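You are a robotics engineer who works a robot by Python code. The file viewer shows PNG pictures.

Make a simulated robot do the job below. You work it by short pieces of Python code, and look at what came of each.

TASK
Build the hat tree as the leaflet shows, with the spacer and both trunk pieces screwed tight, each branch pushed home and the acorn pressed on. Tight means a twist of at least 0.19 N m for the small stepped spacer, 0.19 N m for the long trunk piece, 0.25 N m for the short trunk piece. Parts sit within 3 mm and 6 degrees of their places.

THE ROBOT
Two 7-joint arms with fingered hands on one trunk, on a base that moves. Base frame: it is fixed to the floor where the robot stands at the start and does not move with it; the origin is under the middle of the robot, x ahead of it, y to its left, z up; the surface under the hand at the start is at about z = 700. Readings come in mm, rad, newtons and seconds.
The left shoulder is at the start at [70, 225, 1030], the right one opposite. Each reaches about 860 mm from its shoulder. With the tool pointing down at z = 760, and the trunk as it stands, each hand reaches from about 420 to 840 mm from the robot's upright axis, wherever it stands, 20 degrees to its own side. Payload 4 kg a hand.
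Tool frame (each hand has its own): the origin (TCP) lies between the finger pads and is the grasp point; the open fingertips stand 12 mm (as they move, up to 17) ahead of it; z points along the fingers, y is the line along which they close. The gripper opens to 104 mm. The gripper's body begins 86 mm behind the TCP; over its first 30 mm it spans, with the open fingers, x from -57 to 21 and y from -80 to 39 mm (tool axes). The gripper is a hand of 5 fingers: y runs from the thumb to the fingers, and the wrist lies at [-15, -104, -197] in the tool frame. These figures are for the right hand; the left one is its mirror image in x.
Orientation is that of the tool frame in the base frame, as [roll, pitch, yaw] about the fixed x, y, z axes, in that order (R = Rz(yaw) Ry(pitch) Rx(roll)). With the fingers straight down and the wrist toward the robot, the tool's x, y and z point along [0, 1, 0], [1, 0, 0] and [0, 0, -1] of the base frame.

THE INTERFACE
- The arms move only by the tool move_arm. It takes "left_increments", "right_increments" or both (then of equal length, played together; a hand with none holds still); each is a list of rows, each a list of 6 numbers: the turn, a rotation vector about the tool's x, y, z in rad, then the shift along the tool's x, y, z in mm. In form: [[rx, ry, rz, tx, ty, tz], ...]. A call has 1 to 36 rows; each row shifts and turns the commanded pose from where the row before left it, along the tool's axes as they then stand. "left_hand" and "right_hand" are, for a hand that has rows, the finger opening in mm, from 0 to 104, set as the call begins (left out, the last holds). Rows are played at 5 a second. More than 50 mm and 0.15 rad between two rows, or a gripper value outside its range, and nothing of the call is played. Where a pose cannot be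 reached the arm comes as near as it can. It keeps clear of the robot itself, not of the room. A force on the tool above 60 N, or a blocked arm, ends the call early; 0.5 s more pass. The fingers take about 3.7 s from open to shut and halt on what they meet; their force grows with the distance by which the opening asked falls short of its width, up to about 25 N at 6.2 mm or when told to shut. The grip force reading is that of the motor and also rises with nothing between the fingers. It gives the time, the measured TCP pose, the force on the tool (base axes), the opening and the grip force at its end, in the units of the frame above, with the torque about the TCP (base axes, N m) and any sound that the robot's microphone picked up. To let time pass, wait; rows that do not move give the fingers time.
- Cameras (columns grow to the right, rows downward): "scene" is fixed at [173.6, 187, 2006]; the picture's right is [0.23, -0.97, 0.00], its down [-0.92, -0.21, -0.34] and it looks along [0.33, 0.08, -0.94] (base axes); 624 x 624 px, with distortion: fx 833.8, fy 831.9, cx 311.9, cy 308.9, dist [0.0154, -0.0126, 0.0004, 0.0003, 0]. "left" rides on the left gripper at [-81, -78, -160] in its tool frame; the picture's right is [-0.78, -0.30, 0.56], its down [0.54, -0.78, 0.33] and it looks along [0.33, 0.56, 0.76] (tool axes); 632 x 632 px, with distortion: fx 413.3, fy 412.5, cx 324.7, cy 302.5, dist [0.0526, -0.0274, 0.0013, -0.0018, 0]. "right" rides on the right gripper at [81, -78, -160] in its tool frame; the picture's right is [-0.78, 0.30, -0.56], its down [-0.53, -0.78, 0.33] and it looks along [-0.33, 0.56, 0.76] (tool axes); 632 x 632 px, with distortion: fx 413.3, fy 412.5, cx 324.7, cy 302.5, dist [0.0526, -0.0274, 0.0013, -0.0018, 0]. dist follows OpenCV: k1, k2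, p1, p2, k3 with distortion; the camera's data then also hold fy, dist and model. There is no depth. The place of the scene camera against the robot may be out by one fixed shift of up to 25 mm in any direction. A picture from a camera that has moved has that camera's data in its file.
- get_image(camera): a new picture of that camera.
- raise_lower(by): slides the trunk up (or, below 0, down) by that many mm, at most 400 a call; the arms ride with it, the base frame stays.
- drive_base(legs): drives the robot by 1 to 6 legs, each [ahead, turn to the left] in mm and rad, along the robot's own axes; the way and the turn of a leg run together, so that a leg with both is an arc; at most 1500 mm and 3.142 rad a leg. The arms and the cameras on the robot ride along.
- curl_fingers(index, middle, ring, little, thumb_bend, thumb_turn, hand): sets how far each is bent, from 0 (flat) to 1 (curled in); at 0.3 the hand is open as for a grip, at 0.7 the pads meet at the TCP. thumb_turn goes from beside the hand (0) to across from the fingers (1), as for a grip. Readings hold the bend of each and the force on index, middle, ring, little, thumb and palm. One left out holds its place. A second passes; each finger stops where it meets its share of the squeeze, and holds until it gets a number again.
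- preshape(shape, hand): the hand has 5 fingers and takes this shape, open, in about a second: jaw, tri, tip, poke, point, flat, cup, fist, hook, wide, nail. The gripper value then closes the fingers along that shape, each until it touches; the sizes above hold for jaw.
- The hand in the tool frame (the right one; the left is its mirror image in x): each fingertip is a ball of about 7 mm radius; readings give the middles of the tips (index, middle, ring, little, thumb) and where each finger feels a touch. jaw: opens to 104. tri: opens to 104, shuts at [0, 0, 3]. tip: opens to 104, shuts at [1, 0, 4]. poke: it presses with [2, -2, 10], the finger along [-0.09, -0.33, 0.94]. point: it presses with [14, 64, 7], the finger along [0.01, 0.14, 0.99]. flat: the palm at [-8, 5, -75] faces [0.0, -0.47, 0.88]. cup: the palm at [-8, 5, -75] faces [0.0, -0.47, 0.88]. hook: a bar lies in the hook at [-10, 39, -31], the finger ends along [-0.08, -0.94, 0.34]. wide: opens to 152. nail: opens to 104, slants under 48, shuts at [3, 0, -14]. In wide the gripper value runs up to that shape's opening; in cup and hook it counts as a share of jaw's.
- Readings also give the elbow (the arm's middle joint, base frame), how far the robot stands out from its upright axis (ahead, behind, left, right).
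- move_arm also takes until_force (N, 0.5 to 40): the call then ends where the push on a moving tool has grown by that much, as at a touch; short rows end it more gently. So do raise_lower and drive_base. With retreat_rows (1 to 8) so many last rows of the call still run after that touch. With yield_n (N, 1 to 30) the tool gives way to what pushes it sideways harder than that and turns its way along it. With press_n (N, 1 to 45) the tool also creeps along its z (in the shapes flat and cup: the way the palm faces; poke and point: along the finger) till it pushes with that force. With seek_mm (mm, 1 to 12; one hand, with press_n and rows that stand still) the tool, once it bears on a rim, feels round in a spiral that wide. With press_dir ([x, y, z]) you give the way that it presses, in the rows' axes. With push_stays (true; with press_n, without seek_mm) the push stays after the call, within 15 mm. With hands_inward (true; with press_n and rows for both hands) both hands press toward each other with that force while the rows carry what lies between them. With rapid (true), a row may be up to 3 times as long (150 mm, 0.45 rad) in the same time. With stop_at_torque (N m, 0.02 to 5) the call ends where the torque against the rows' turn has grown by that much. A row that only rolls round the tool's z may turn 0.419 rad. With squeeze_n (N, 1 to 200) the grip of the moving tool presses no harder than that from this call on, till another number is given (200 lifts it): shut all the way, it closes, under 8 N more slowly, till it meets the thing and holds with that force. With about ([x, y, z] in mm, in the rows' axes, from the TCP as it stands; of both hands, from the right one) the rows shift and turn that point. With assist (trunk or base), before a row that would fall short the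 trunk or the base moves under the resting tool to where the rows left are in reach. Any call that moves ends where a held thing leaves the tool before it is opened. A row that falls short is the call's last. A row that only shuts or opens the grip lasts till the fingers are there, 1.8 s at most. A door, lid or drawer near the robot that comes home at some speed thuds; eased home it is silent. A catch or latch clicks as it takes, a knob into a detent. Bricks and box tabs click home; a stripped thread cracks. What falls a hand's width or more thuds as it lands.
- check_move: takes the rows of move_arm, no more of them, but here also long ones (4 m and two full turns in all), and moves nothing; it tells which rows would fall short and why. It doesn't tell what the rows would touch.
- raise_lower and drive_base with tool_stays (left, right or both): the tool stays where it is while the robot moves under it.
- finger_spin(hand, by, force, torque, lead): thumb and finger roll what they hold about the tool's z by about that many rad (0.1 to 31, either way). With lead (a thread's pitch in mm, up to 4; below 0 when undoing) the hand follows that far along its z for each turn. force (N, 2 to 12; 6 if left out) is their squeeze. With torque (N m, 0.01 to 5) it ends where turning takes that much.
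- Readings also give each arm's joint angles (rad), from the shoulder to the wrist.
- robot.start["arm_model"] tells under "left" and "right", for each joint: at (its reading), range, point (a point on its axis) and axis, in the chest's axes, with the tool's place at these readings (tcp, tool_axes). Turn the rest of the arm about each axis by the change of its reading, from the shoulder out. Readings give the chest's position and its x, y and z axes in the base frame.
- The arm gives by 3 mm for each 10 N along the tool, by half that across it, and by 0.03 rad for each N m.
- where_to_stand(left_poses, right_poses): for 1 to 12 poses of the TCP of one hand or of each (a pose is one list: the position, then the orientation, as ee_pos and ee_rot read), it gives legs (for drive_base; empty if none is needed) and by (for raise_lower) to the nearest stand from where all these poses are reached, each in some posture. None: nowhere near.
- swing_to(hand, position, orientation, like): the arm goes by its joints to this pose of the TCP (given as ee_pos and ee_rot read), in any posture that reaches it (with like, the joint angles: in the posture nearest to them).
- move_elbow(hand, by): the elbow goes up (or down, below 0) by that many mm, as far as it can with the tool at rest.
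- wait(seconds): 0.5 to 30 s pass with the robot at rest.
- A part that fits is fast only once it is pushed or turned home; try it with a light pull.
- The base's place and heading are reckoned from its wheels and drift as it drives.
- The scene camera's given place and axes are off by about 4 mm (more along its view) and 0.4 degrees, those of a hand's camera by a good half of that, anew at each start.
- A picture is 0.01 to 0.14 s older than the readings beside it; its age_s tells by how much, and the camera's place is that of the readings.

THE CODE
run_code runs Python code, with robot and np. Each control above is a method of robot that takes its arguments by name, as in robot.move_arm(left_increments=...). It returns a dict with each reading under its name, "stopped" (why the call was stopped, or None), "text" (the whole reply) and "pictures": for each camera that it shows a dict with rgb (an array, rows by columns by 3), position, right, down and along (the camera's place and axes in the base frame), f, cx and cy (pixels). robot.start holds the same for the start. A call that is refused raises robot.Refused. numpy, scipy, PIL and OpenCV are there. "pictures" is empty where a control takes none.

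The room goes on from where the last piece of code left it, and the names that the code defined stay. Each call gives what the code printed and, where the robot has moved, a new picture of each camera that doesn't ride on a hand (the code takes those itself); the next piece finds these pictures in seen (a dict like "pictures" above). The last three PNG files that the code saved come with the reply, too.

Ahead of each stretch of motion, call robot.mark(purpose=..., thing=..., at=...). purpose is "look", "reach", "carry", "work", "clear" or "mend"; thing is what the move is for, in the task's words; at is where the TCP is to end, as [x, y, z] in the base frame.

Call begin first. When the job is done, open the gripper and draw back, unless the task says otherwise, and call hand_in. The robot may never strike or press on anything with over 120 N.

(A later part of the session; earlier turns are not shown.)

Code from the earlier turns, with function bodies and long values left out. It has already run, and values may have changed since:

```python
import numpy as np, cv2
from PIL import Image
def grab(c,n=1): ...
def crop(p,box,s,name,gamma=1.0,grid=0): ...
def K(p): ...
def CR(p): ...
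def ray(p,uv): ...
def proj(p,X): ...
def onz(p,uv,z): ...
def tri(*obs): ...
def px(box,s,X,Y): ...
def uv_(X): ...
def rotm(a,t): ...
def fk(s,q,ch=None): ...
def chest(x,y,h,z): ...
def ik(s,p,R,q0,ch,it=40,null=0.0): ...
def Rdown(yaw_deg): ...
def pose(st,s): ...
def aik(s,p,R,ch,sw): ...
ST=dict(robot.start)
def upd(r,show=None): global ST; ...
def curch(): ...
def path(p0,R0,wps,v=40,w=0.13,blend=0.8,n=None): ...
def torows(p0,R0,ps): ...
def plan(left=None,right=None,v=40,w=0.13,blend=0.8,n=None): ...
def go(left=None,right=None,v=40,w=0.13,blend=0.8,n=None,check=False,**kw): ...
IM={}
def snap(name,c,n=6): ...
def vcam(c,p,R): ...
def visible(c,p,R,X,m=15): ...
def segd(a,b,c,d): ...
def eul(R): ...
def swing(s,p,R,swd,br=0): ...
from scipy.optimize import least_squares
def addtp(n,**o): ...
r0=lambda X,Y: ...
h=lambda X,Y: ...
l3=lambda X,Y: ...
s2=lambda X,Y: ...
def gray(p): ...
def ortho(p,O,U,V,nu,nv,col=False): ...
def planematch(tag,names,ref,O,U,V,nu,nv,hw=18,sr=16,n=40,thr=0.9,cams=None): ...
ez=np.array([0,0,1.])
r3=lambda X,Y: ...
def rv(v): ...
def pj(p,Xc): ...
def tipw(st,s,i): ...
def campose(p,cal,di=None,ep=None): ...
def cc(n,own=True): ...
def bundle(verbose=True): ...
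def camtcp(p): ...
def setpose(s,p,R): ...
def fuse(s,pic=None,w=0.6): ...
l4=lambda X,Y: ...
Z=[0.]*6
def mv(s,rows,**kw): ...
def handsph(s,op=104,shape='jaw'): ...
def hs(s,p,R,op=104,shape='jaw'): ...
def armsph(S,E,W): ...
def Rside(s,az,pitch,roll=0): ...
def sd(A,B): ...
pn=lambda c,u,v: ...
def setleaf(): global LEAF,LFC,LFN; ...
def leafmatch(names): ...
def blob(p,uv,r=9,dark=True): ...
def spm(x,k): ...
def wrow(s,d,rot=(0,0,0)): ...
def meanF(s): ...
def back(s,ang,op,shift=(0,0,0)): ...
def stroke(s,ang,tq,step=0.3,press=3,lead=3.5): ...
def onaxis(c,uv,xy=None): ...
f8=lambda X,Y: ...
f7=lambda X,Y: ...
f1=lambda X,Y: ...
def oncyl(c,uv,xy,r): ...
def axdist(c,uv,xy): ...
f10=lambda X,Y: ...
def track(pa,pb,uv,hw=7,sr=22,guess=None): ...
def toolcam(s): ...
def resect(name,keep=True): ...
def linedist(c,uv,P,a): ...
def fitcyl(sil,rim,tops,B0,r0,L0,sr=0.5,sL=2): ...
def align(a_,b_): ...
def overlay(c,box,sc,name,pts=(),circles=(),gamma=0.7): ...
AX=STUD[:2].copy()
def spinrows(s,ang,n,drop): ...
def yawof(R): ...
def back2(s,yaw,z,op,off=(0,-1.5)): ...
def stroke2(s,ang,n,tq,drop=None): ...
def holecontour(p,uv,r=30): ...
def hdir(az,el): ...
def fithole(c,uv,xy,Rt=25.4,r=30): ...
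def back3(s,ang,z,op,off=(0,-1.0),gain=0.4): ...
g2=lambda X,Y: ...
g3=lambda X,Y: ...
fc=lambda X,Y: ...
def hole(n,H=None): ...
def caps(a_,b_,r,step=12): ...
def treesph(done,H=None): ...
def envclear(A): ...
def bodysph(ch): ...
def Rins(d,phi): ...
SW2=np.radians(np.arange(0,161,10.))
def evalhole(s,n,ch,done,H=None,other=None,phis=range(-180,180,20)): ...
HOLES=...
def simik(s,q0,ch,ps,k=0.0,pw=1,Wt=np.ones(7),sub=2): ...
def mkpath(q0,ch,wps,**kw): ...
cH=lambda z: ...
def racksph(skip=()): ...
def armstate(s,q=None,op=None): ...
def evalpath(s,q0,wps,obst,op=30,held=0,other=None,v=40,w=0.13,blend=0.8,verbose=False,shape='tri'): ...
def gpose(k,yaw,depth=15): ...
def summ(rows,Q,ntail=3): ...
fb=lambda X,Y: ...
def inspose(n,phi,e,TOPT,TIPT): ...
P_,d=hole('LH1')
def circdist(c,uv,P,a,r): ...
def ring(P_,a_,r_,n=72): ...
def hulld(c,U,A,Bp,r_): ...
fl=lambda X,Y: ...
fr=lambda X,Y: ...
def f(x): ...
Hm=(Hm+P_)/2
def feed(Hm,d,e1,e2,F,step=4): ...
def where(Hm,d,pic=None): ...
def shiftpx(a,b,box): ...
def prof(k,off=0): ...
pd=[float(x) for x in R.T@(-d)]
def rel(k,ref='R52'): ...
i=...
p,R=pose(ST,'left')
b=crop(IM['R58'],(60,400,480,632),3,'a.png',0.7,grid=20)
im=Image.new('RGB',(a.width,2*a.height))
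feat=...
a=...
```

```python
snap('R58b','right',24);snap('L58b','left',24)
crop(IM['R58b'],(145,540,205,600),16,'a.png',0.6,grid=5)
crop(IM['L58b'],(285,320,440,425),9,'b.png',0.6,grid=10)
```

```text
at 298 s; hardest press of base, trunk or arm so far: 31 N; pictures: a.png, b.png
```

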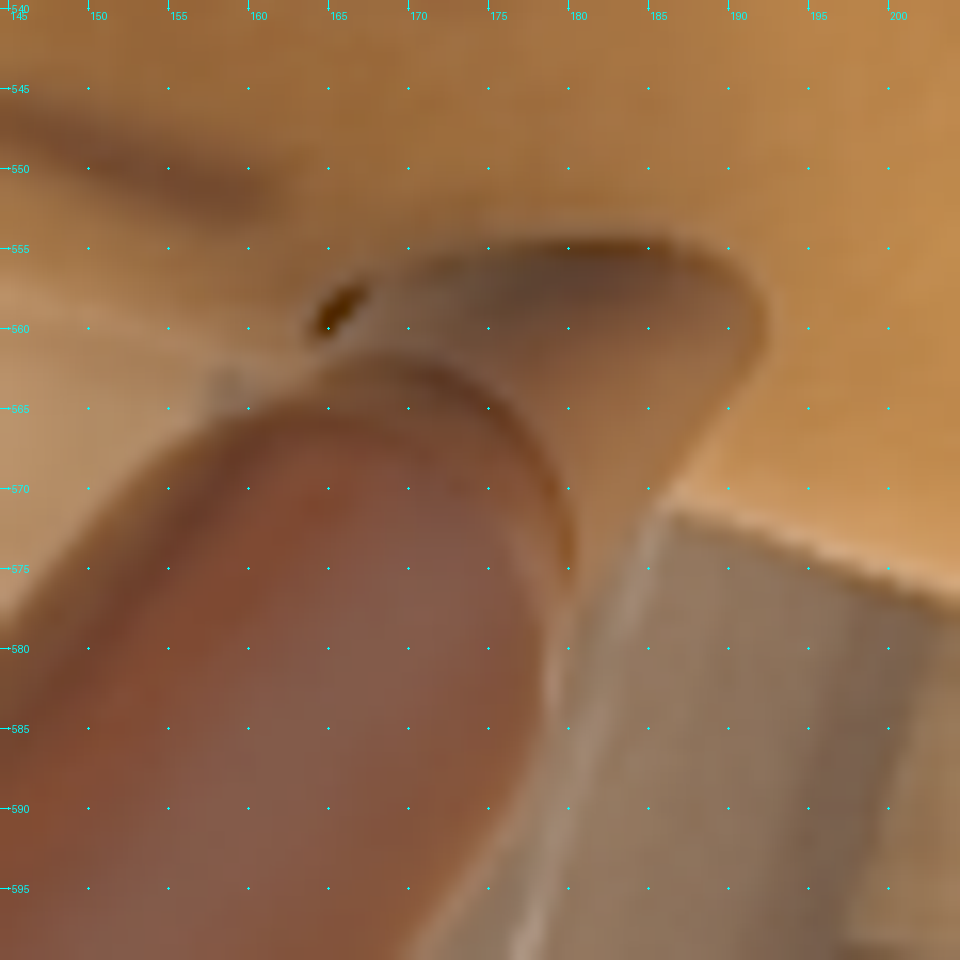

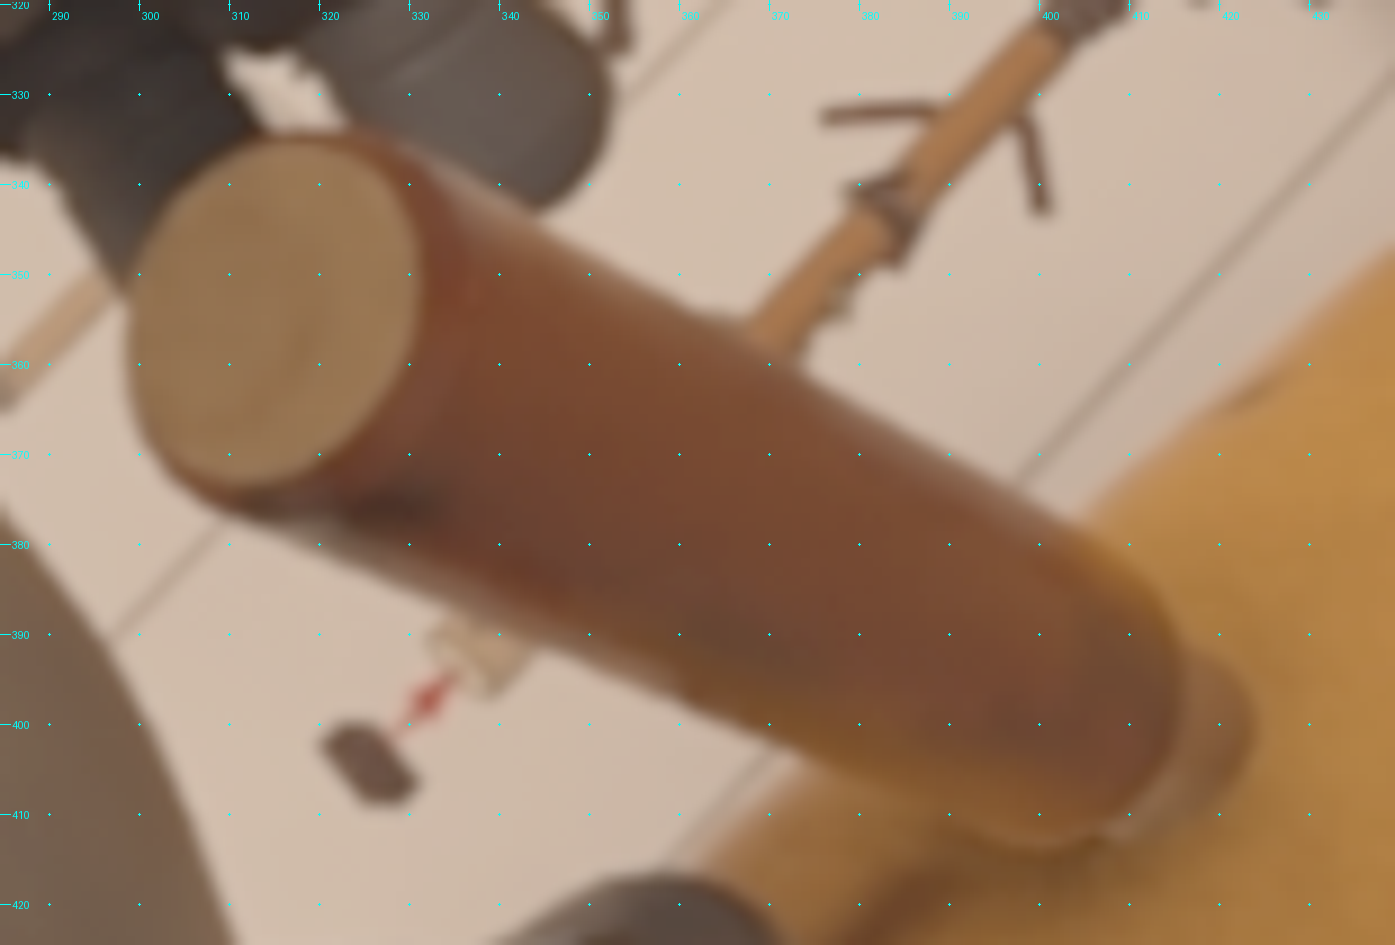

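```python
cL=resect('L58b');cR=resect('R58b')
xa=fithole(cL,(354,565),AX);xb=fithole(cR,(51,427),AX,r=34)
cL0=resect('L52');cR0=resect('R52')
fithole(cL0,(370,559),AX);fithole(cR0,(51,422),AX,r=34)
# branch axis from silhouettes
Lp=[px((285,320),9,*u) for u in [(540,210),(680,293),(900,408),(1060,505),(330,560),(560,660),(700,722)]]
Rp=[px((145,540),16,*u) for u in [(10,605),(100,505),(490,830),(420,935)]]
face=[px((285,320),9,*u) for u in [(126,360),(160,235),(230,165),(310,143),(390,180),(422,275),(390,385),(320,460),(235,487),(160,450)]]
sh=[px((145,540),16,*u) for u in [(385,352),(470,375),(535,440),(572,530)]]
def fitbranch(x0,sil,face=None,sh=None):
    def f(x):
        T=x[:3];a=hdir(x[3],x[4]);o_=[]
        for c,U in sil:
            for u in U:
                o,v=ray(c,u);n=np.cross(v,a);n/=np.linalg.norm(n);o_.append(abs((o-T)@n)-x[5])
        c,U=face
        for u in U:
            o,v=ray(c,u);X=o+v*((T-o)@a)/(v@a);o_.append(np.linalg.norm(X-T)-x[6])
        return np.array(o_)
    s=least_squares(f,x0);return s.x,s.fun
x,res=fitbranch(np.r_[Hm+d*103,np.radians([-138,42]),9.3,8],[(cL,Lp),(cR,Rp)],(cL,face));print(x[:3],np.degrees(x[3:5]),x[5:],res.round(2))
T=x[:3];a=hdir(x[3],x[4])
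print('top az',np.degrees(np.arctan2(T[1]-AX[1],T[0]-AX[0])),'rad',np.linalg.norm(T[:2]-AX))
def f(y):
    S=T-a*y[0];return [np.linalg.norm(o+v*((S-o)@a)/(v@a)-S)-y[1] for o,v in (ray(cR,u) for u in sh)]
y=least_squares(f,[90,7.5]).x;S=T-a*y[0];print(y,S,np.linalg.norm(S[:2]-AX))
```

```text
lf {'L58b': 21}
L58b 21 [ 0.4  0.2 -0.1  1.2 -0.  -0.5]
lf {'R58b': 25}
R58b 25 [-0.4 -1.1  1.4  0.7  0.8  0.5]
az 130.3 el 41.0 z 1049.5 r 7.27 rms 0.10
az -48.5 el 44.9 z 1090.0 r 6.90 rms 0.04
lf {'L52': 20}
L52 20 [-0.5  0.1  0.4  0.7  0.2  0.5]
lf {'R52': 25}
R52 25 [-0.4 -0.4  1.6  0.9  0.5  0.6]
az -2917.3 el 630.2 z -5477.1 r 28.22 rms 0.02
az -40.6 el 44.5 z 1089.8 r 6.89 rms 0.04
[ 567.001   51.321 1035.06 ] [-133.769   40.486] [9.635 7.962] [ 0.12 -0.09  0.28 -0.09 -0.38  0.05  0.4  -0.02 -0.18 -0.09  0.03  0.14
 -0.02 -0.15 -0.14  0.07  0.12 -0.07 -0.12  0.06  0.11]
top az -136.4794553769069 rad 104.71650997128339
[93.861  7.478] [616.384 102.872 974.119] 33.57931347285038
at 298 s; hardest press of base, trunk or arm so far: 31 N; pictures: none, as the robot has not moved
```

```python
HOLES0=dict(HOLES)
HOLES={k:(v[0]-8.0,v[1]) for k,v in HOLES0.items()}
ch=curch()
PH={'LH1':[-50],'LH2':[0,40,80],'LH3':[-80,-100],'LH4':[-40,0,20],'SH1':[-20,20,60],'SH3':[100,40,-60],'SH2':[-20,20]}
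for az,pit,z in [(100,15,1050),(90,15,1050),(85,10,1050),(85,10,1065),(90,10,1075),(90,0,1075),(100,0,1075),(100,10,1075),(80,0,1050),(100,15,950),(110,15,950)]:
    R=Rside('right',az,pit);p=np.r_[AX,z]+R[:,2]*-2
    o=aik('right',p,R,ch,SW2)
    mg=None if o is None else o[3].max().round(2)
    H=hs('right',p,R,49,'jaw');s1=[];s2=[]
    for n in HOLES:
        P_,d_=hole(n);s1.append(int(sd(H,np.vstack([caps(P_,P_+d_*12,7),caps(P_+d_*15,P_+d_*(150 if n[0]=='L' else 110),9.5)]))))
        s2.append([int(min(sd(H,hs('left',P_+d_*((86 if n[0]=='L' else 48)+e),Rins(d_,ph),30,'tri')) for e in (0,55))) for ph in PH[n]])
    print(az,pit,z,'marg',mg,s1,s2)
```

```text
100 15 1050 marg 0.47 [24, 8, 11, 19, 98, 165, 159] [[-1], [35, 42, 40], [71, 72], [45, 38, 37], [61, 55, 66], [195, 189, 195], [171, 160]]
90 15 1050 marg 0.51 [19, 13, 7, 19, 88, 164, 163] [[-18], [39, 46, 44], [68, 68], [52, 46, 44], [46, 43, 52], [196, 191, 196], [181, 170]]
85 10 1050 marg 0.49 [10, 13, 5, 20, 100, 169, 178] [[-23], [41, 49, 46], [67, 67], [56, 54, 53], [57, 56, 60], [199, 192, 197], [198, 188]]
85 10 1065 marg 0.51 [11, 15, 6, 9, 91, 154, 171] [[-24], [37, 46, 45], [57, 57], [44, 42, 42], [48, 45, 51], [184, 178, 183], [191, 180]]
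90 10 1075 marg 0.52 [24, 15, 12, 4, 91, 144, 165] [[-17], [34, 43, 45], [53, 52], [36, 33, 30], [48, 44, 52], [174, 168, 174], [181, 169]]
90 0 1075 marg 0.47 [20, 8, 12, 6, 104, 144, 178] [[-15], [35, 45, 44], [53, 52], [41, 40, 40], [79, 75, 83], [174, 168, 174], [189, 189]]
100 0 1075 marg 0.43 [31, 3, 17, 11, 105, 143, 178] [[0], [30, 40, 41], [57, 55], [39, 34, 33], [93, 88, 98], [172, 166, 172], [188, 184]]
100 10 1075 marg 0.49 [38, 10, 17, 5, 96, 143, 161] [[0], [29, 38, 42], [57, 56], [32, 24, 22], [64, 57, 68], [172, 166, 172], [170, 158]]
80 0 1050 marg 0.44 [3, 10, 2, 21, 127, 169, 203] [[-31], [45, 53, 48], [66, 65], [64, 62, 62], [86, 87, 86], [200, 193, 196], [215, 215]]
100 15 950 marg None [6, 39, 87, 102, 154, 215, 225] [[8], [99, 99, 99], [148, 151], [120, 116, 111], [131, 136, 139], [253, 254, 254], [238, 232]]
110 15 950 marg None [6, 38, 88, 101, 158, 216, 222] [[29], [95, 95, 95], [151, 153], [109, 100, 92], [139, 145, 152], [257, 257, 258], [230, 224]]
at 298 s; hardest press of base, trunk or arm so far: 31 N; pictures: none, as the robot has not moved
```

```python
Hm,d=hole('LH1');p,R=fuse('left',IM['L58b'])
o=cL['position'];v=(T-o)/np.linalg.norm(T-o)
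for t in (-6,-4,-2,0,2):
    X=T+v*t;a_=(X-Hm)/np.linalg.norm(X-Hm);Xt=R.T@(X-p);at=R.T@a_
    print(t,'az %.1f'%np.degrees(np.arctan2(*(X[:2]-AX)[::-1])),'len %.1f'%np.linalg.norm(X-Hm),'el %.1f'%np.degrees(np.arcsin(a_[2])),'tool',Xt.round(1),'at z=3',(Xt+at*(3-Xt[2])/at[2]).round(1),'rface %.2f'%(x[6]*(1+t/np.linalg.norm(T-o))))
print(R.T@d)
```

```text
-6 az -138.4 len 107.7 el 39.4 tool [-12.7  -3.3 -36.5] at z=3 [-10.2  -3.1   3. ] rface 7.68
-4 az -137.8 len 106.1 el 39.5 tool [-11.9  -2.4 -34.9] at z=3 [-9.8 -2.5  3. ] rface 7.77
-2 az -137.1 len 104.5 el 39.5 tool [-11.   -1.5 -33.4] at z=3 [-9.3 -1.9  3. ] rface 7.87
0 az -136.5 len 102.9 el 39.6 tool [-10.2  -0.6 -31.8] at z=3 [-8.8 -1.3  3. ] rface 7.96
2 az -135.8 len 101.3 el 39.6 tool [ -9.4   0.4 -30.2] at z=3 [-8.2 -0.6  3. ] rface 8.06
[-0.026 -0.032 -0.999]
at 298 s; hardest press of base, trunk or arm so far: 31 N; pictures: none, as the robot has not moved
```

```python
p,R=pose(ST,'left')
Rg=align(-R[:,2],d)@R;pg=p+R@np.array([-9.3,-3,-8.])
robot.mark(purpose='mend',thing='long branch',at=[float(x) for x in pg])
go(left=[(pg,Rg)],v=8)
r=mv('left',[Z],left_hand=5,squeeze_n=200);print(ST['left_fingertips'],ST['left_bend'])
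snap('L59','left');snap('R59','right')
crop(IM['L59'],(270,310,450,430),6,'b.png',0.7,grid=10)
a=crop(IM['R58b'],(140,520,230,610),8,'a.png',0.7,grid=10);b=crop(IM['R59'],(140,520,230,610),8,'a.png',0.7,grid=10)
im=Image.new('RGB',(1440,720));im.paste(a,(0,0));im.paste(b,(720,0));im.save('a.png')
```

```text
left p [ 579.    64.5 1019.9] rot [-2.575, -0.655, -0.072] F [1.0, 0.4, 0.0] T [0.01, -0.05, 0.02] open 34.4 ff [0.0, 0.0, 0.1, 0.0, 0.0, 0.1] 
   q [0.808, 0.749, -1.592, 2.135, 0.136, -1.388, 0.093] elb [464.2, 359.7, 1263.5]
   t 299.2 chest [126.3, -12.6, 1439.7] stopped None ["left joints allow a turn about the tool's z of: [3.316, -2.793]", 'hardest press of base, trunk or arm so far: 31 N', 'stops so far: 1']
   err left [-0.573 -1.291 -0.804] [0.004 0.003 0.004]
left p [ 579.1   64.6 1019.9] rot [-2.577, -0.656, -0.071] F [0.9, 0.9, -0.2] T [-0.05, -0.04, -0.04] open 9.7 ff [12.1, 10.4, 0.0, 0.1, 15.0, 0.1] 
   q [0.808, 0.75, -1.592, 2.135, 0.136, -1.384, 0.093] elb [461.6, 361.5, 1263.9]
   t 300.5 chest [126.1, -12.5, 1439.7] stopped None ['left_mean force: [-0.01, 0.03, 0.02]', 'left_touch: [[-7.4, 8.0, 4.6], [4.5, 6.5, 6.1], -, -, [-0.5, -8.1, 2.6]]', 'right_mean force: [-0.01, -0.06, -0.32]', "left joints allow a turn about the tool's z of: [3.316, -2.793]", 'hardest press of base, trunk or arm so far: 31 N', 'stops so far: 1']
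[[-8.7, 11.0, 5.2], [8.9, 10.3, 2.8], [25.1, -6.9, -61.1], [36.3, -7.6, -66.4], [-0.3, -12.4, 3.0]] [0.66, 0.68, 0.99, 1.0, 0.65, 1.0]
at 300 s; hardest press of base, trunk or arm so far: 31 N; pictures: scene, b.png, a.png
```

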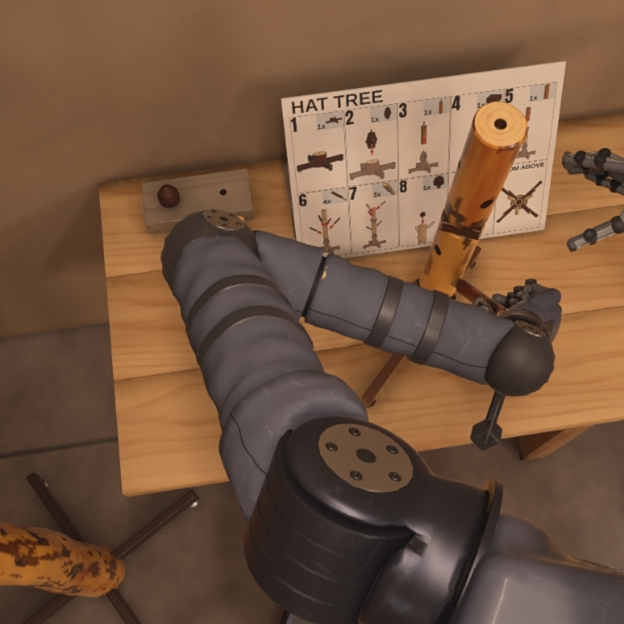

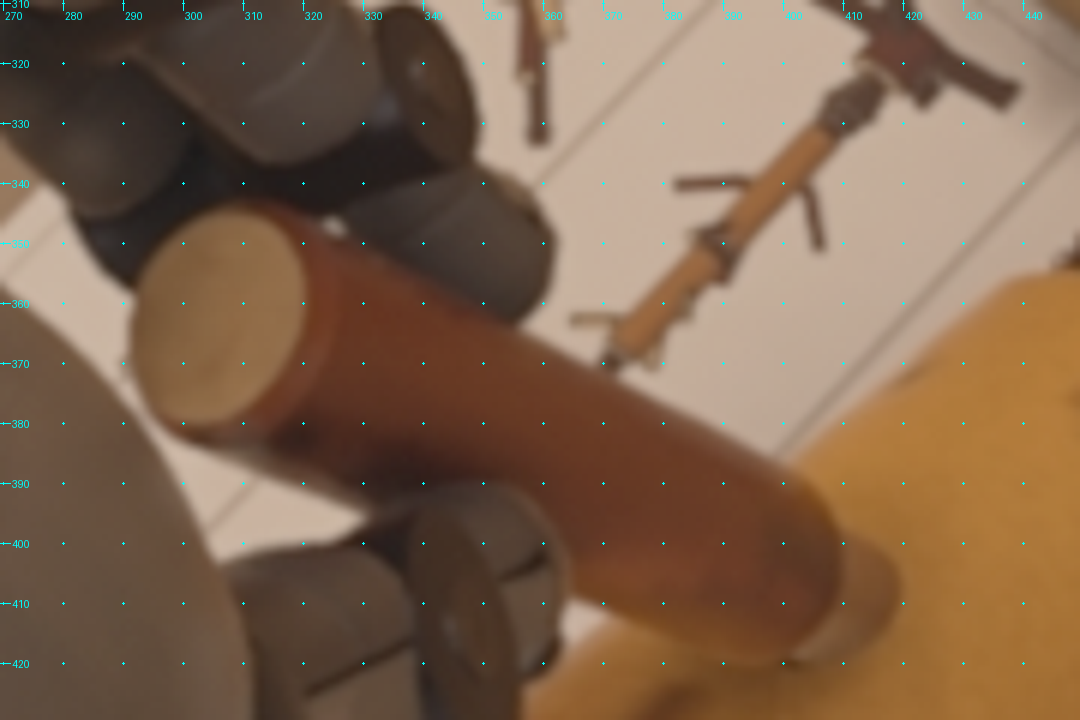

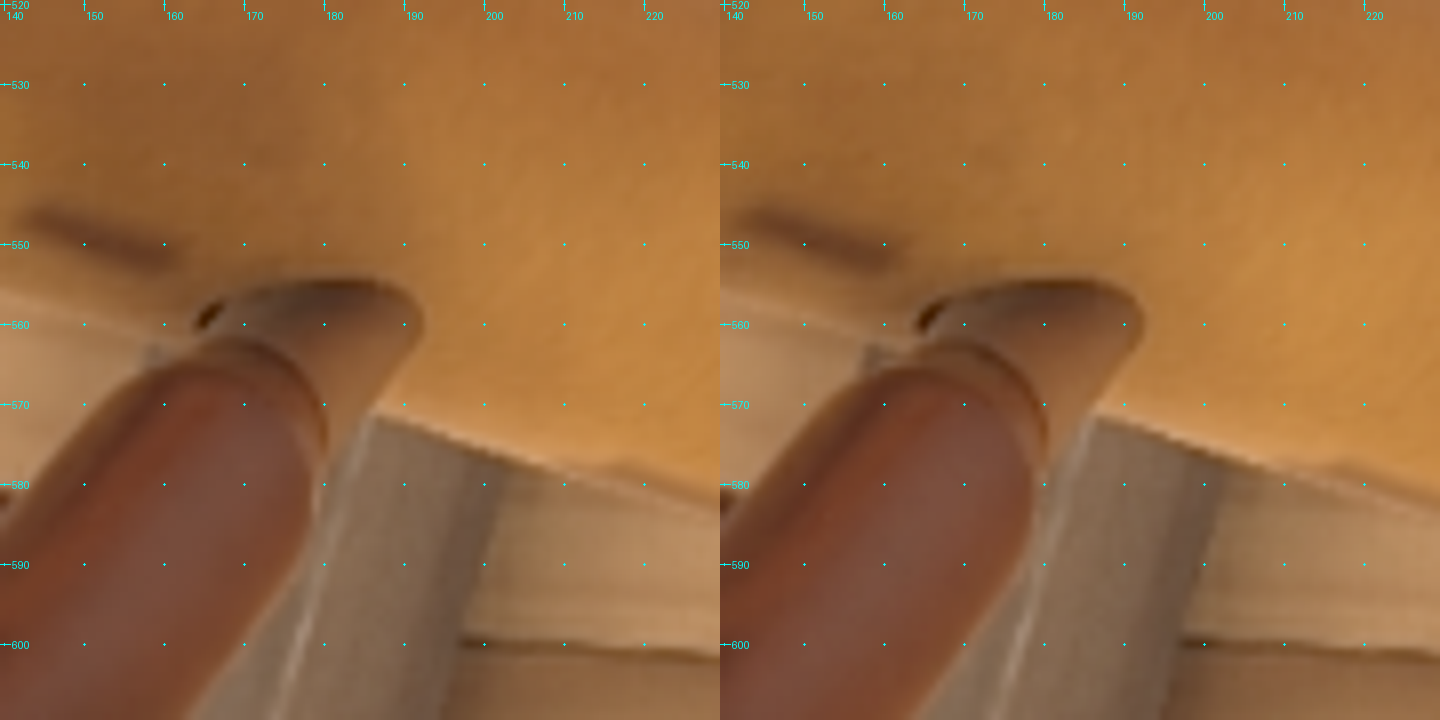

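```python
EL=np.radians(40.5);Hm,d=hole('LH1');print(d)
def rel(k,ref='R59',sh=(172,567),mk=(153,550),mo=(188,558)):
    a,_=track(IM[ref],IM[k],sh,6,12);b,_=track(IM[ref],IM[k],mo,6,8);u=proj(cc(ref),Hm+d*14)-proj(cc(ref),Hm+d*13)
    da=a-sh;db=b-mo;return ((da-db)@u/(u@u)).round(2),db.round(2),(track(IM[ref],IM[k],(376,458),8,6)[0]-[376,458]).round(1)
def Fm(r,s='left'):
    F=np.array(r.get(s+'_mean force',r[s+'_wrist_force']));return round(float(F@d),1),(F-d*(F@d)).round(1)
p,R=pose(ST,'left')
robot.mark(purpose='work',thing='long branch',at=[float(x) for x in p-d*6])
r=mv('left',[Z],left_hand=2)
for i,s_ in enumerate([4,2.5,2,2]):
    r=upd(robot.move_arm(left_increments=[wrow('left',-d*s_/2)]*2))
    snap('R60_%d'%i,'right',3);f_=Fm(r);x_=rel('R60_%d'%i)
    print(i,f_,x_,ST['left_finger forces'],ST['left_fingertips'][:2],ST['left_opening'],((pose(ST,'left')[0]-p)@d).round(1),[l for l in r['text'].split('\n') if 'sound' in l or 'heard' in l or 'click' in l])
    if f_[0]>16 or np.linalg.norm(f_[1])>3.5 or abs(ST['left_fingertips'][0][1]-ST['left_fingertips'][1][1])>5: break
snap('L60','left',3)
a=crop(IM['R59'],(140,520,230,610),8,'a.png',0.7,grid=10);b=crop(IM['R60_%d'%i],(140,520,230,610),8,'a.png',0.7,grid=10)
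im=Image.new('RGB',(1440,720));im.paste(a,(0,0));im.paste(b,(720,0));im.save('a.png')
crop(IM['L60'],(270,310,450,430),6,'b.png',0.7,grid=10)
```

```text
[-0.569 -0.505  0.649]
left p [ 579.1   64.5 1019.9] rot [-2.577, -0.656, -0.073] F [0.9, -0.5, 0.3] T [-0.03, 0.01, -0.04] open 9.6 ff [12.2, 10.6, 0.1, 0.0, 14.9, 0.0] 
   q [0.808, 0.75, -1.592, 2.135, 0.136, -1.384, 0.093] elb [461.6, 361.5, 1263.9]
   t 300.8 chest [126.3, -12.5, 1439.7] stopped None ['left_mean force: [0.73, -0.18, 0.48]', 'left_touch: [[-7.4, 7.8, 5.0], [5.4, 6.4, 7.0], -, -, [-1.2, -7.4, 2.7]]', 'right_mean force: [0.0, 0.03, 0.07]', "left joints allow a turn about the tool's z of: [3.316, -2.793]", 'hardest press of base, trunk or arm so far: 31 N', 'stops so far: 1']
0 (5.8, array([0.8, 0.2, 0.9])) (np.float64(-0.49), array([ 1.11, -2.11]), array([0., 0.])) [21.0, 16.7, 0.0, 0.0, 23.4, 0.0] [[-5.9, 11.1, 5.0], [9.6, 10.2, 2.6]] 9.2 1.9 []
1 (8.1, array([0.8, 0.1, 0.8])) (np.float64(-0.41), array([ 1.06, -2.65]), array([-0. ,  0.1])) [20.3, 9.9, 0.0, 0.0, 26.3, 0.0] [[-0.7, 11.5, 5.3], [9.8, 8.6, 2.2]] 9.5 -0.6 []
2 (10.2, array([1.7, 0.6, 2. ])) (np.float64(-0.4), array([ 1.59, -3.05]), array([0. , 0.1])) [16.4, 14.3, 0.1, 0.0, 25.2, 0.1] [[-4.5, 13.3, 5.4], [8.5, 8.9, 2.2]] 9.2 0.0 []
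3 (11.1, array([0.3, 0.4, 0.6])) (np.float64(-1.08), array([ 1.3 , -2.84]), array([0.1, 0.1])) [20.1, 17.3, 0.0, 0.0, 19.7, 0.0] [[-8.7, 7.8, 3.5], [8.3, 11.0, 1.9]] 8.5 -2.8 []
at 304 s; hardest press of base, trunk or arm so far: 31 N; pictures: scene, a.png, b.png
```

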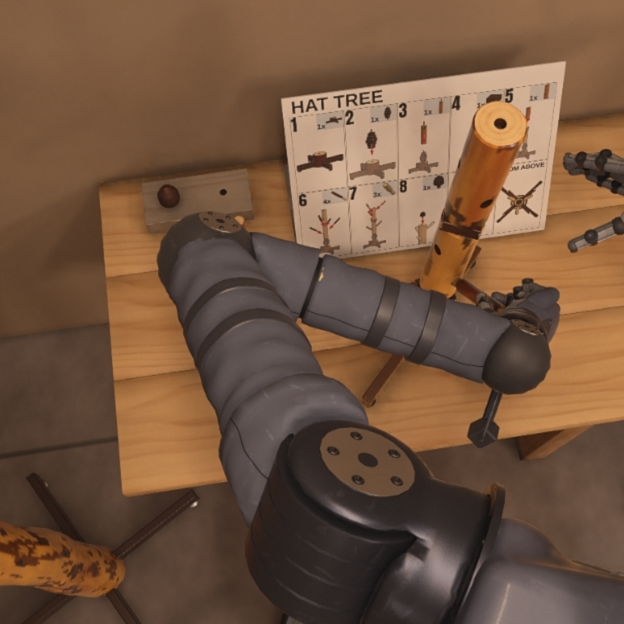

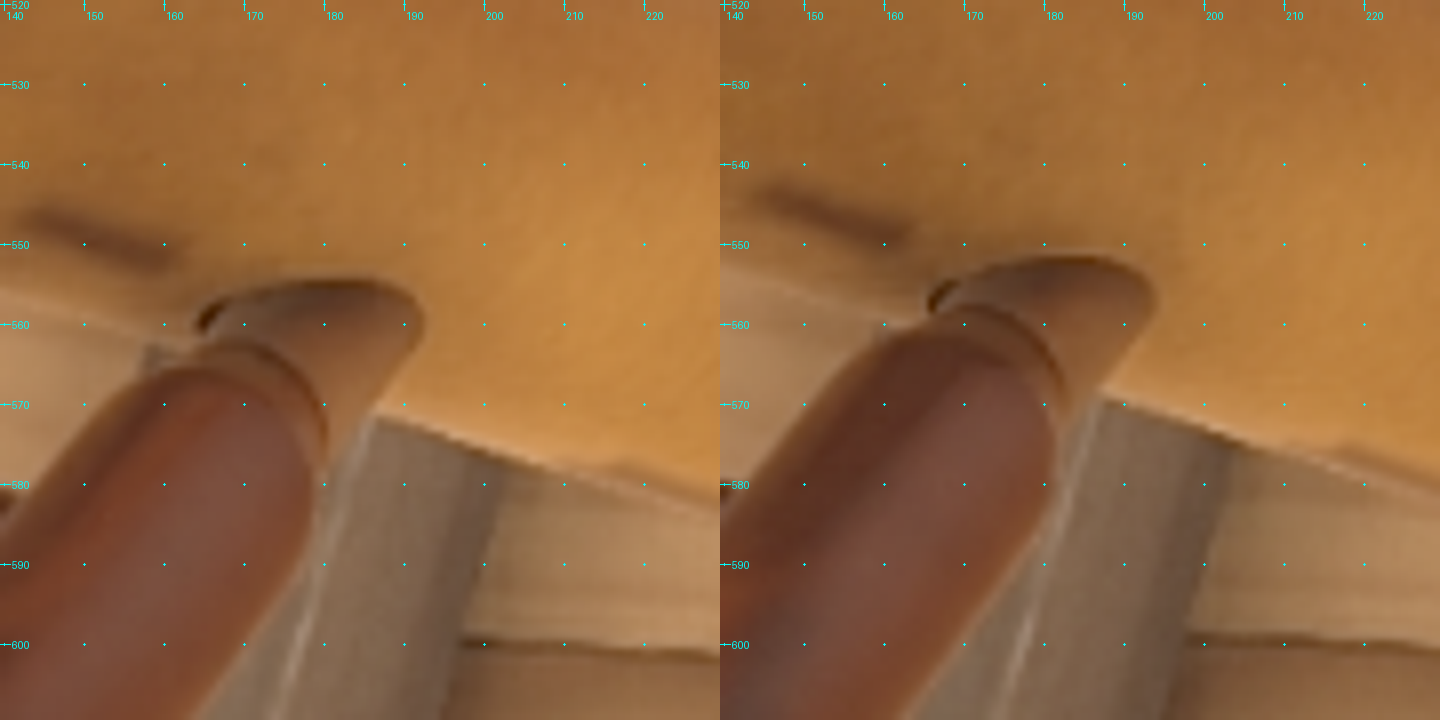

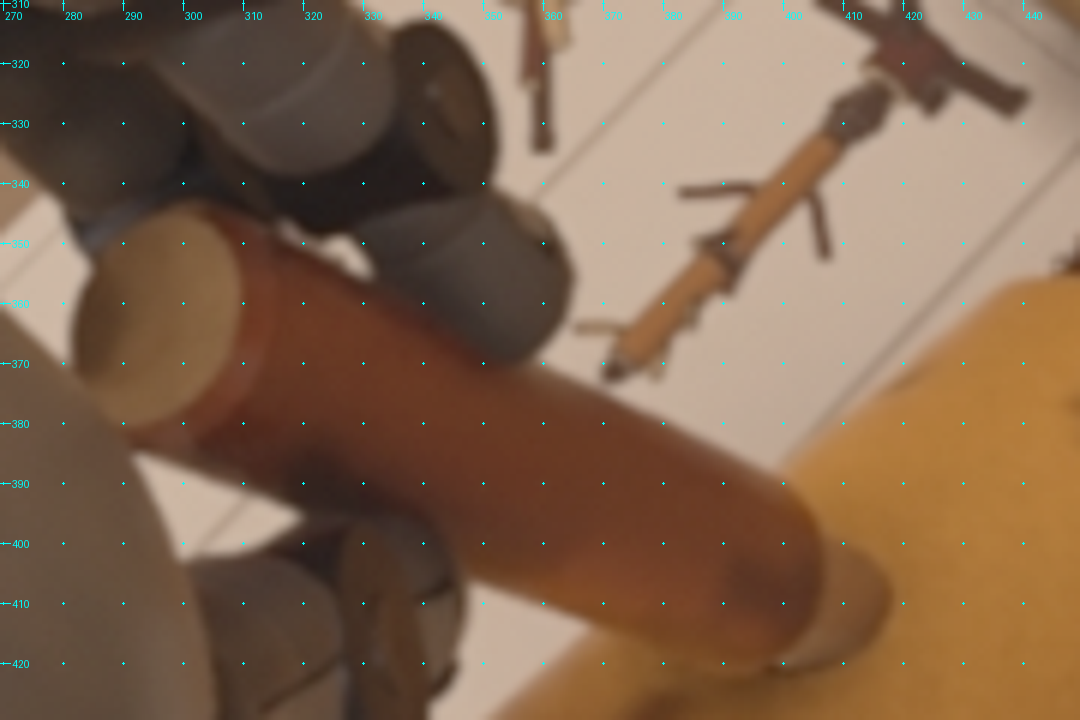

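```python
print(ST['left_fingertips'],ST['left_touch'])
p,R=pose(ST,'left')
robot.mark(purpose='work',thing='long branch',at=[float(x) for x in p+d*5])
for i,s_ in enumerate([4,1.5,1.5,1.5,1.5]):
    r=upd(robot.move_arm(left_increments=[wrow('left',d*s_/2)]*2,**(dict(left_hand=5) if i==0 else {})))
    snap('R61_%d'%i,'right',3);f_=Fm(r);x_=rel('R61_%d'%i)
    print(i,f_,x_,ST['left_finger forces'],ST['left_fingertips'][:2],ST['left_fingertips'][4],ST['left_opening'],((pose(ST,'left')[0]-p)@d).round(1),[l for l in r['text'].split('\n') if 'sound' in l or 'heard' in l or 'click' in l])
    if f_[0]<-2.5 or x_[0]>0.8: break
snap('L61','left',3)
a=crop(IM['R59'],(140,520,230,610),8,'a.png',0.7,grid=10);b=crop(IM['R61_%d'%i],(140,520,230,610),8,'a.png',0.7,grid=10)
im=Image.new('RGB',(1440,720));im.paste(a,(0,0));im.paste(b,(720,0));im.save('a.png')
crop(IM['L61'],(270,310,450,430),6,'b.png',0.7,grid=10)
```

```text
[[-8.7, 7.8, 3.5], [8.3, 11.0, 1.9], [24.7, -3.6, -66.2], [37.1, -5.3, -69.6], [9.0, -10.8, 1.2]] [[-5.3, 6.3, 2.9], [5.7, 7.6, 5.6], None, None, [5.1, -6.6, 1.4]]
0 (4.4, array([1. , 1.2, 1.8])) (np.float64(-0.42), array([ 0.98, -1.11]), array([0.1, 0. ])) [13.3, 7.7, 0.0, 0.0, 12.9, 0.0] [[-11.0, 10.9, 4.2], [8.7, 9.9, 2.7]] [3.9, -12.0, 1.4] 8.9 -0.5 []
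1 (3.2, array([1.5, 0.7, 1.8])) (np.float64(-0.08), array([ 0.37, -0.81]), array([0.2, 0.1])) [13.4, 4.8, 0.0, 0.0, 15.6, 0.1] [[-10.9, 10.7, 4.5], [10.7, 9.3, 2.3]] [1.9, -11.6, 1.7] 8.2 -0.3 []
2 (2.7, array([1.9, 2. , 3.3])) (np.float64(-0.0), array([ 0.3 , -0.22]), array([0.2, 0.1])) [16.4, 9.8, 0.0, 0.0, 16.2, 0.0] [[-10.9, 10.7, 4.5], [9.1, 9.0, 2.9]] [-0.7, -12.5, 1.8] 8.9 -1.6 []
3 (-0.3, array([1.8, 0.6, 2.1])) (np.float64(0.18), array([-0.29,  0.39]), array([0.1, 0. ])) [13.9, 6.2, 0.0, 0.0, 13.0, 0.1] [[-9.5, 11.3, 5.1], [10.6, 8.0, 2.0]] [-2.1, -12.3, 1.9] 9.0 -0.6 []
4 (-2.8, array([1.5, 0.8, 1.9])) (np.float64(0.38), array([-0.79,  0.91]), array([0.1, 0.1])) [12.9, 4.2, 0.0, 0.1, 14.0, 0.0] [[-9.5, 11.3, 5.1], [10.5, 8.3, 3.0]] [-2.1, -12.3, 1.9] 8.9 -0.4 []
at 308 s; hardest press of base, trunk or arm so far: 31 N; pictures: scene, a.png, b.png
```

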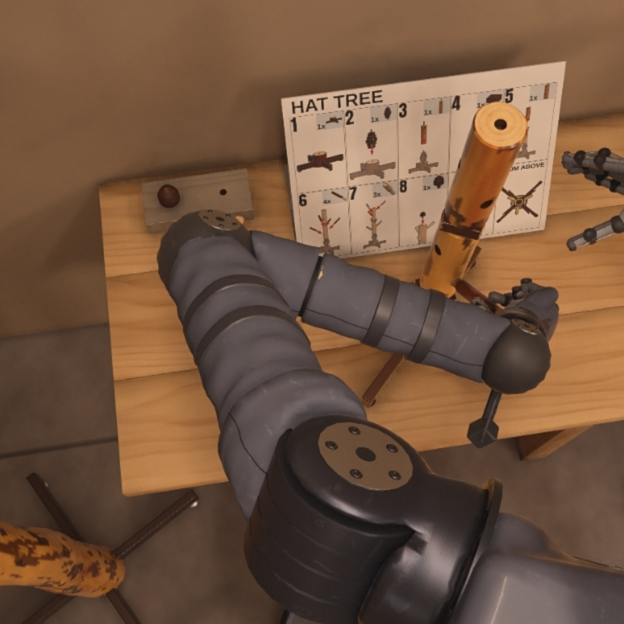

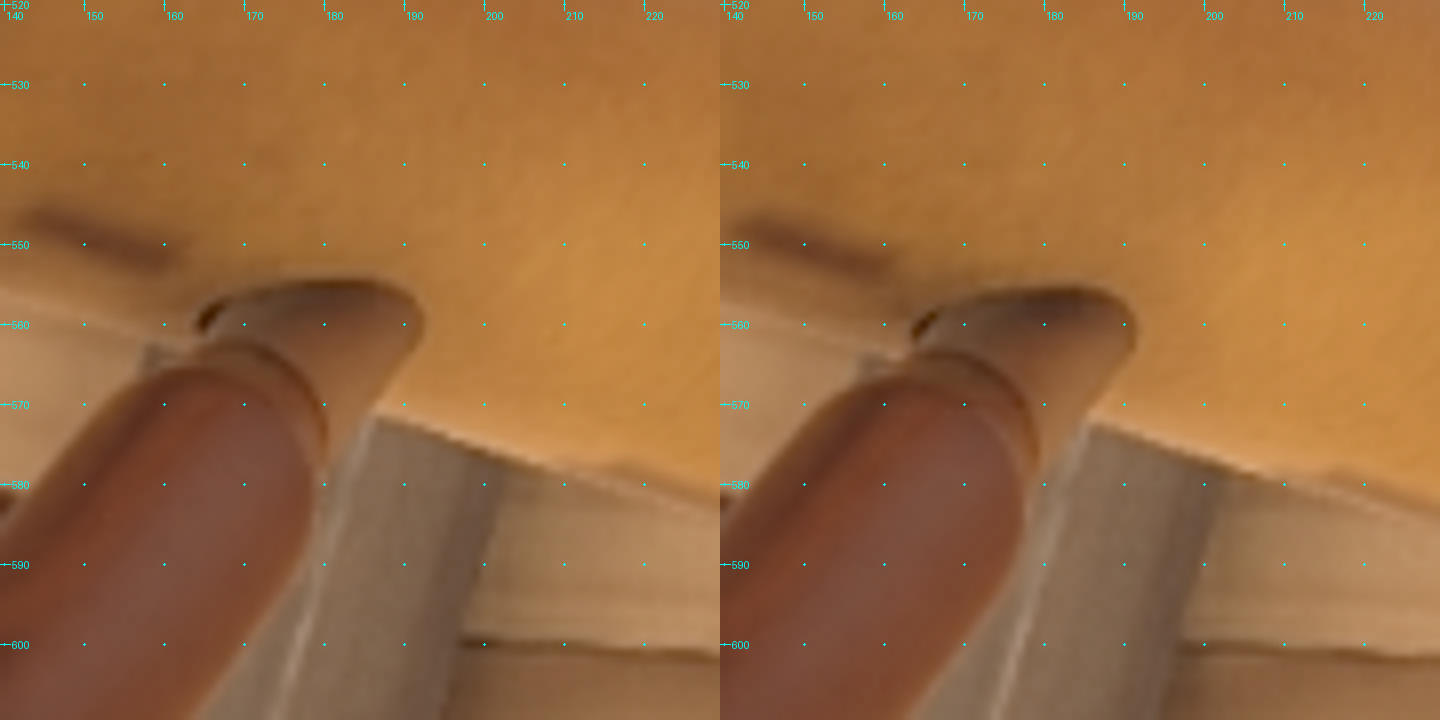

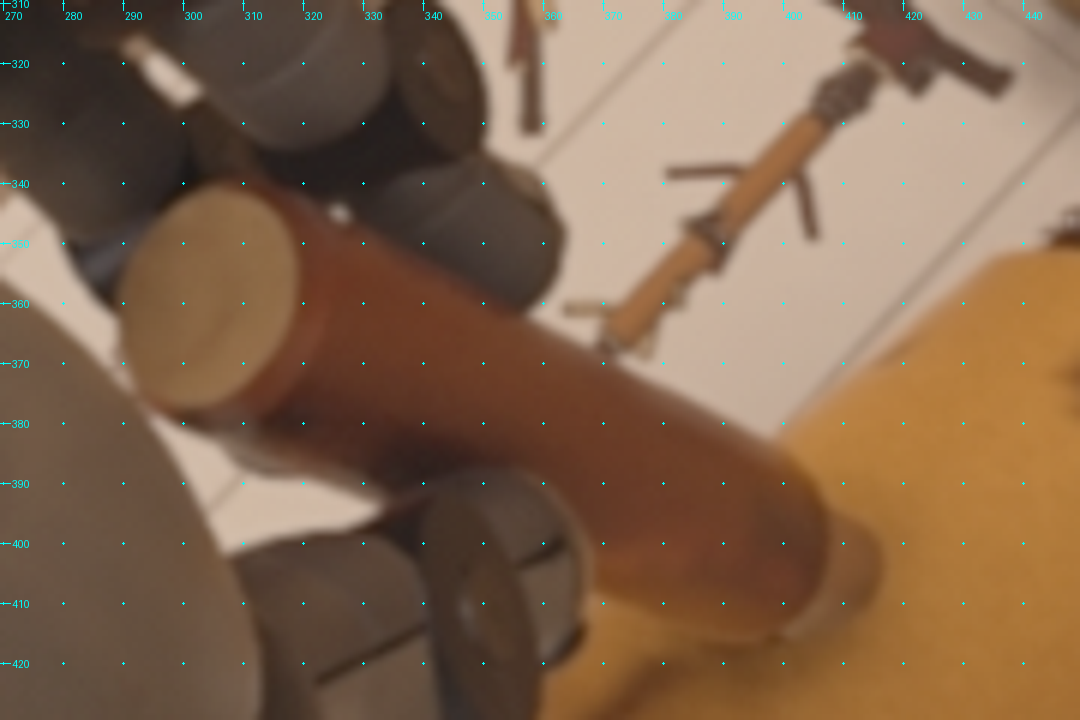

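```python
upv=ez-d*d[2];upv/=np.linalg.norm(upv)
r=upd(robot.move_arm(left_increments=[wrow('left',upv*2+d*0.3),Z,Z,Z]))
snap('R62','right',3);print(Fm(r),rel('R62'),ST['left_finger forces'],ST['left_fingertips'][:2],ST['left_fingertips'][4],ST['left_opening'],((pose(ST,'left')[0]-p)@d).round(1))
a=crop(IM['R59'],(140,520,230,610),8,'a.png',0.7,grid=10);b=crop(IM['R62'],(140,520,230,610),8,'a.png',0.7,grid=10)
im=Image.new('RGB',(1440,720));im.paste(a,(0,0));im.paste(b,(720,0));im.save('a.png')
```

```text
(-1.6, array([ 0.6, -0.3,  0.3])) (np.float64(3.36), array([-0.21,  0.02]), array([0.1, 0. ])) [9.1, 1.6, 0.0, 0.1, 10.0, 0.0] [[-9.1, 9.9, 5.1], [9.2, 11.0, 4.5]] [-2.5, -14.4, 2.7] 9.1 3.8
at 309 s; hardest press of base, trunk or arm so far: 31 N; pictures: scene, a.png
```

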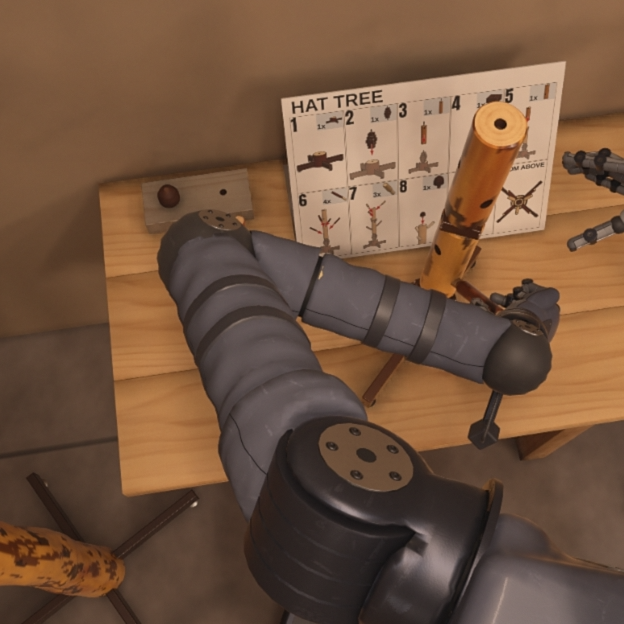

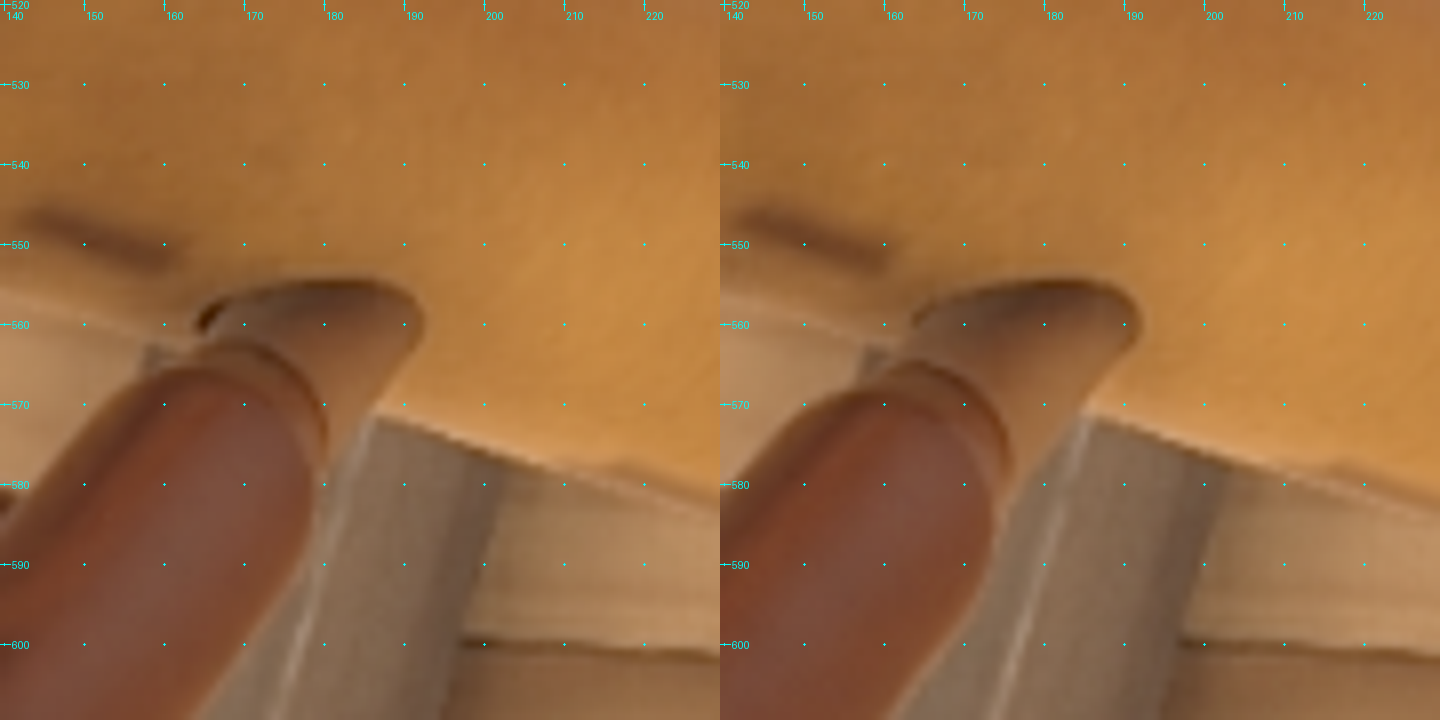

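```python
EL=np.radians(41);Hm,d=hole('LH1')
p,R=pose(ST,'left')
robot.mark(purpose='mend',thing='long branch',at=[float(x) for x in p+d*34])
r=mv('left',[wrow('left',d*s_) for s_ in (2,4,6,6,6,6,4)],left_hand=2,squeeze_n=14)
print(ST['left_fingertips'])
snap('L63','left');snap('R63','right')
crop(IM['R63'],(100,520,230,632),8,'a.png',0.7,grid=10)
crop(IM['L63'],(270,310,470,440),6,'b.png',0.7,grid=10)
best=None
crop(IM['L58b'],(250,230,632,632),4,'c.png',0.9)
```

```text
left p [ 560.6   50.3 1043.2] rot [-2.579, -0.658, -0.073] F [0.5, 0.4, -0.9] T [0.01, -0.03, 0.0] open 8.1 ff [9.8, 2.1, 0.0, 0.0, 11.9, 0.0] 
   q [0.81, 0.707, -1.573, 2.21, 0.147, -1.501, 0.094] elb [468.8, 351.4, 1261.0]
   t 311.1 chest [127.1, -13.0, 1439.7] stopped None ['left_touch: [[-9.0, 6.7, 4.7], [5.2, 6.1, 3.8], -, -, [-1.3, -9.2, 2.6]]', "left joints allow a turn about the tool's z of: [3.316, -2.618]", 'hardest press of base, trunk or arm so far: 31 N', 'stops so far: 1']
[[-10.2, 10.8, 5.4], [9.2, 11.0, 4.5], [24.7, -3.6, -66.2], [37.1, -5.3, -69.6], [-1.0, -13.7, 3.0]]
at 311 s; hardest press of base, trunk or arm so far: 31 N; pictures: scene, a.png, b.png, c.png
```

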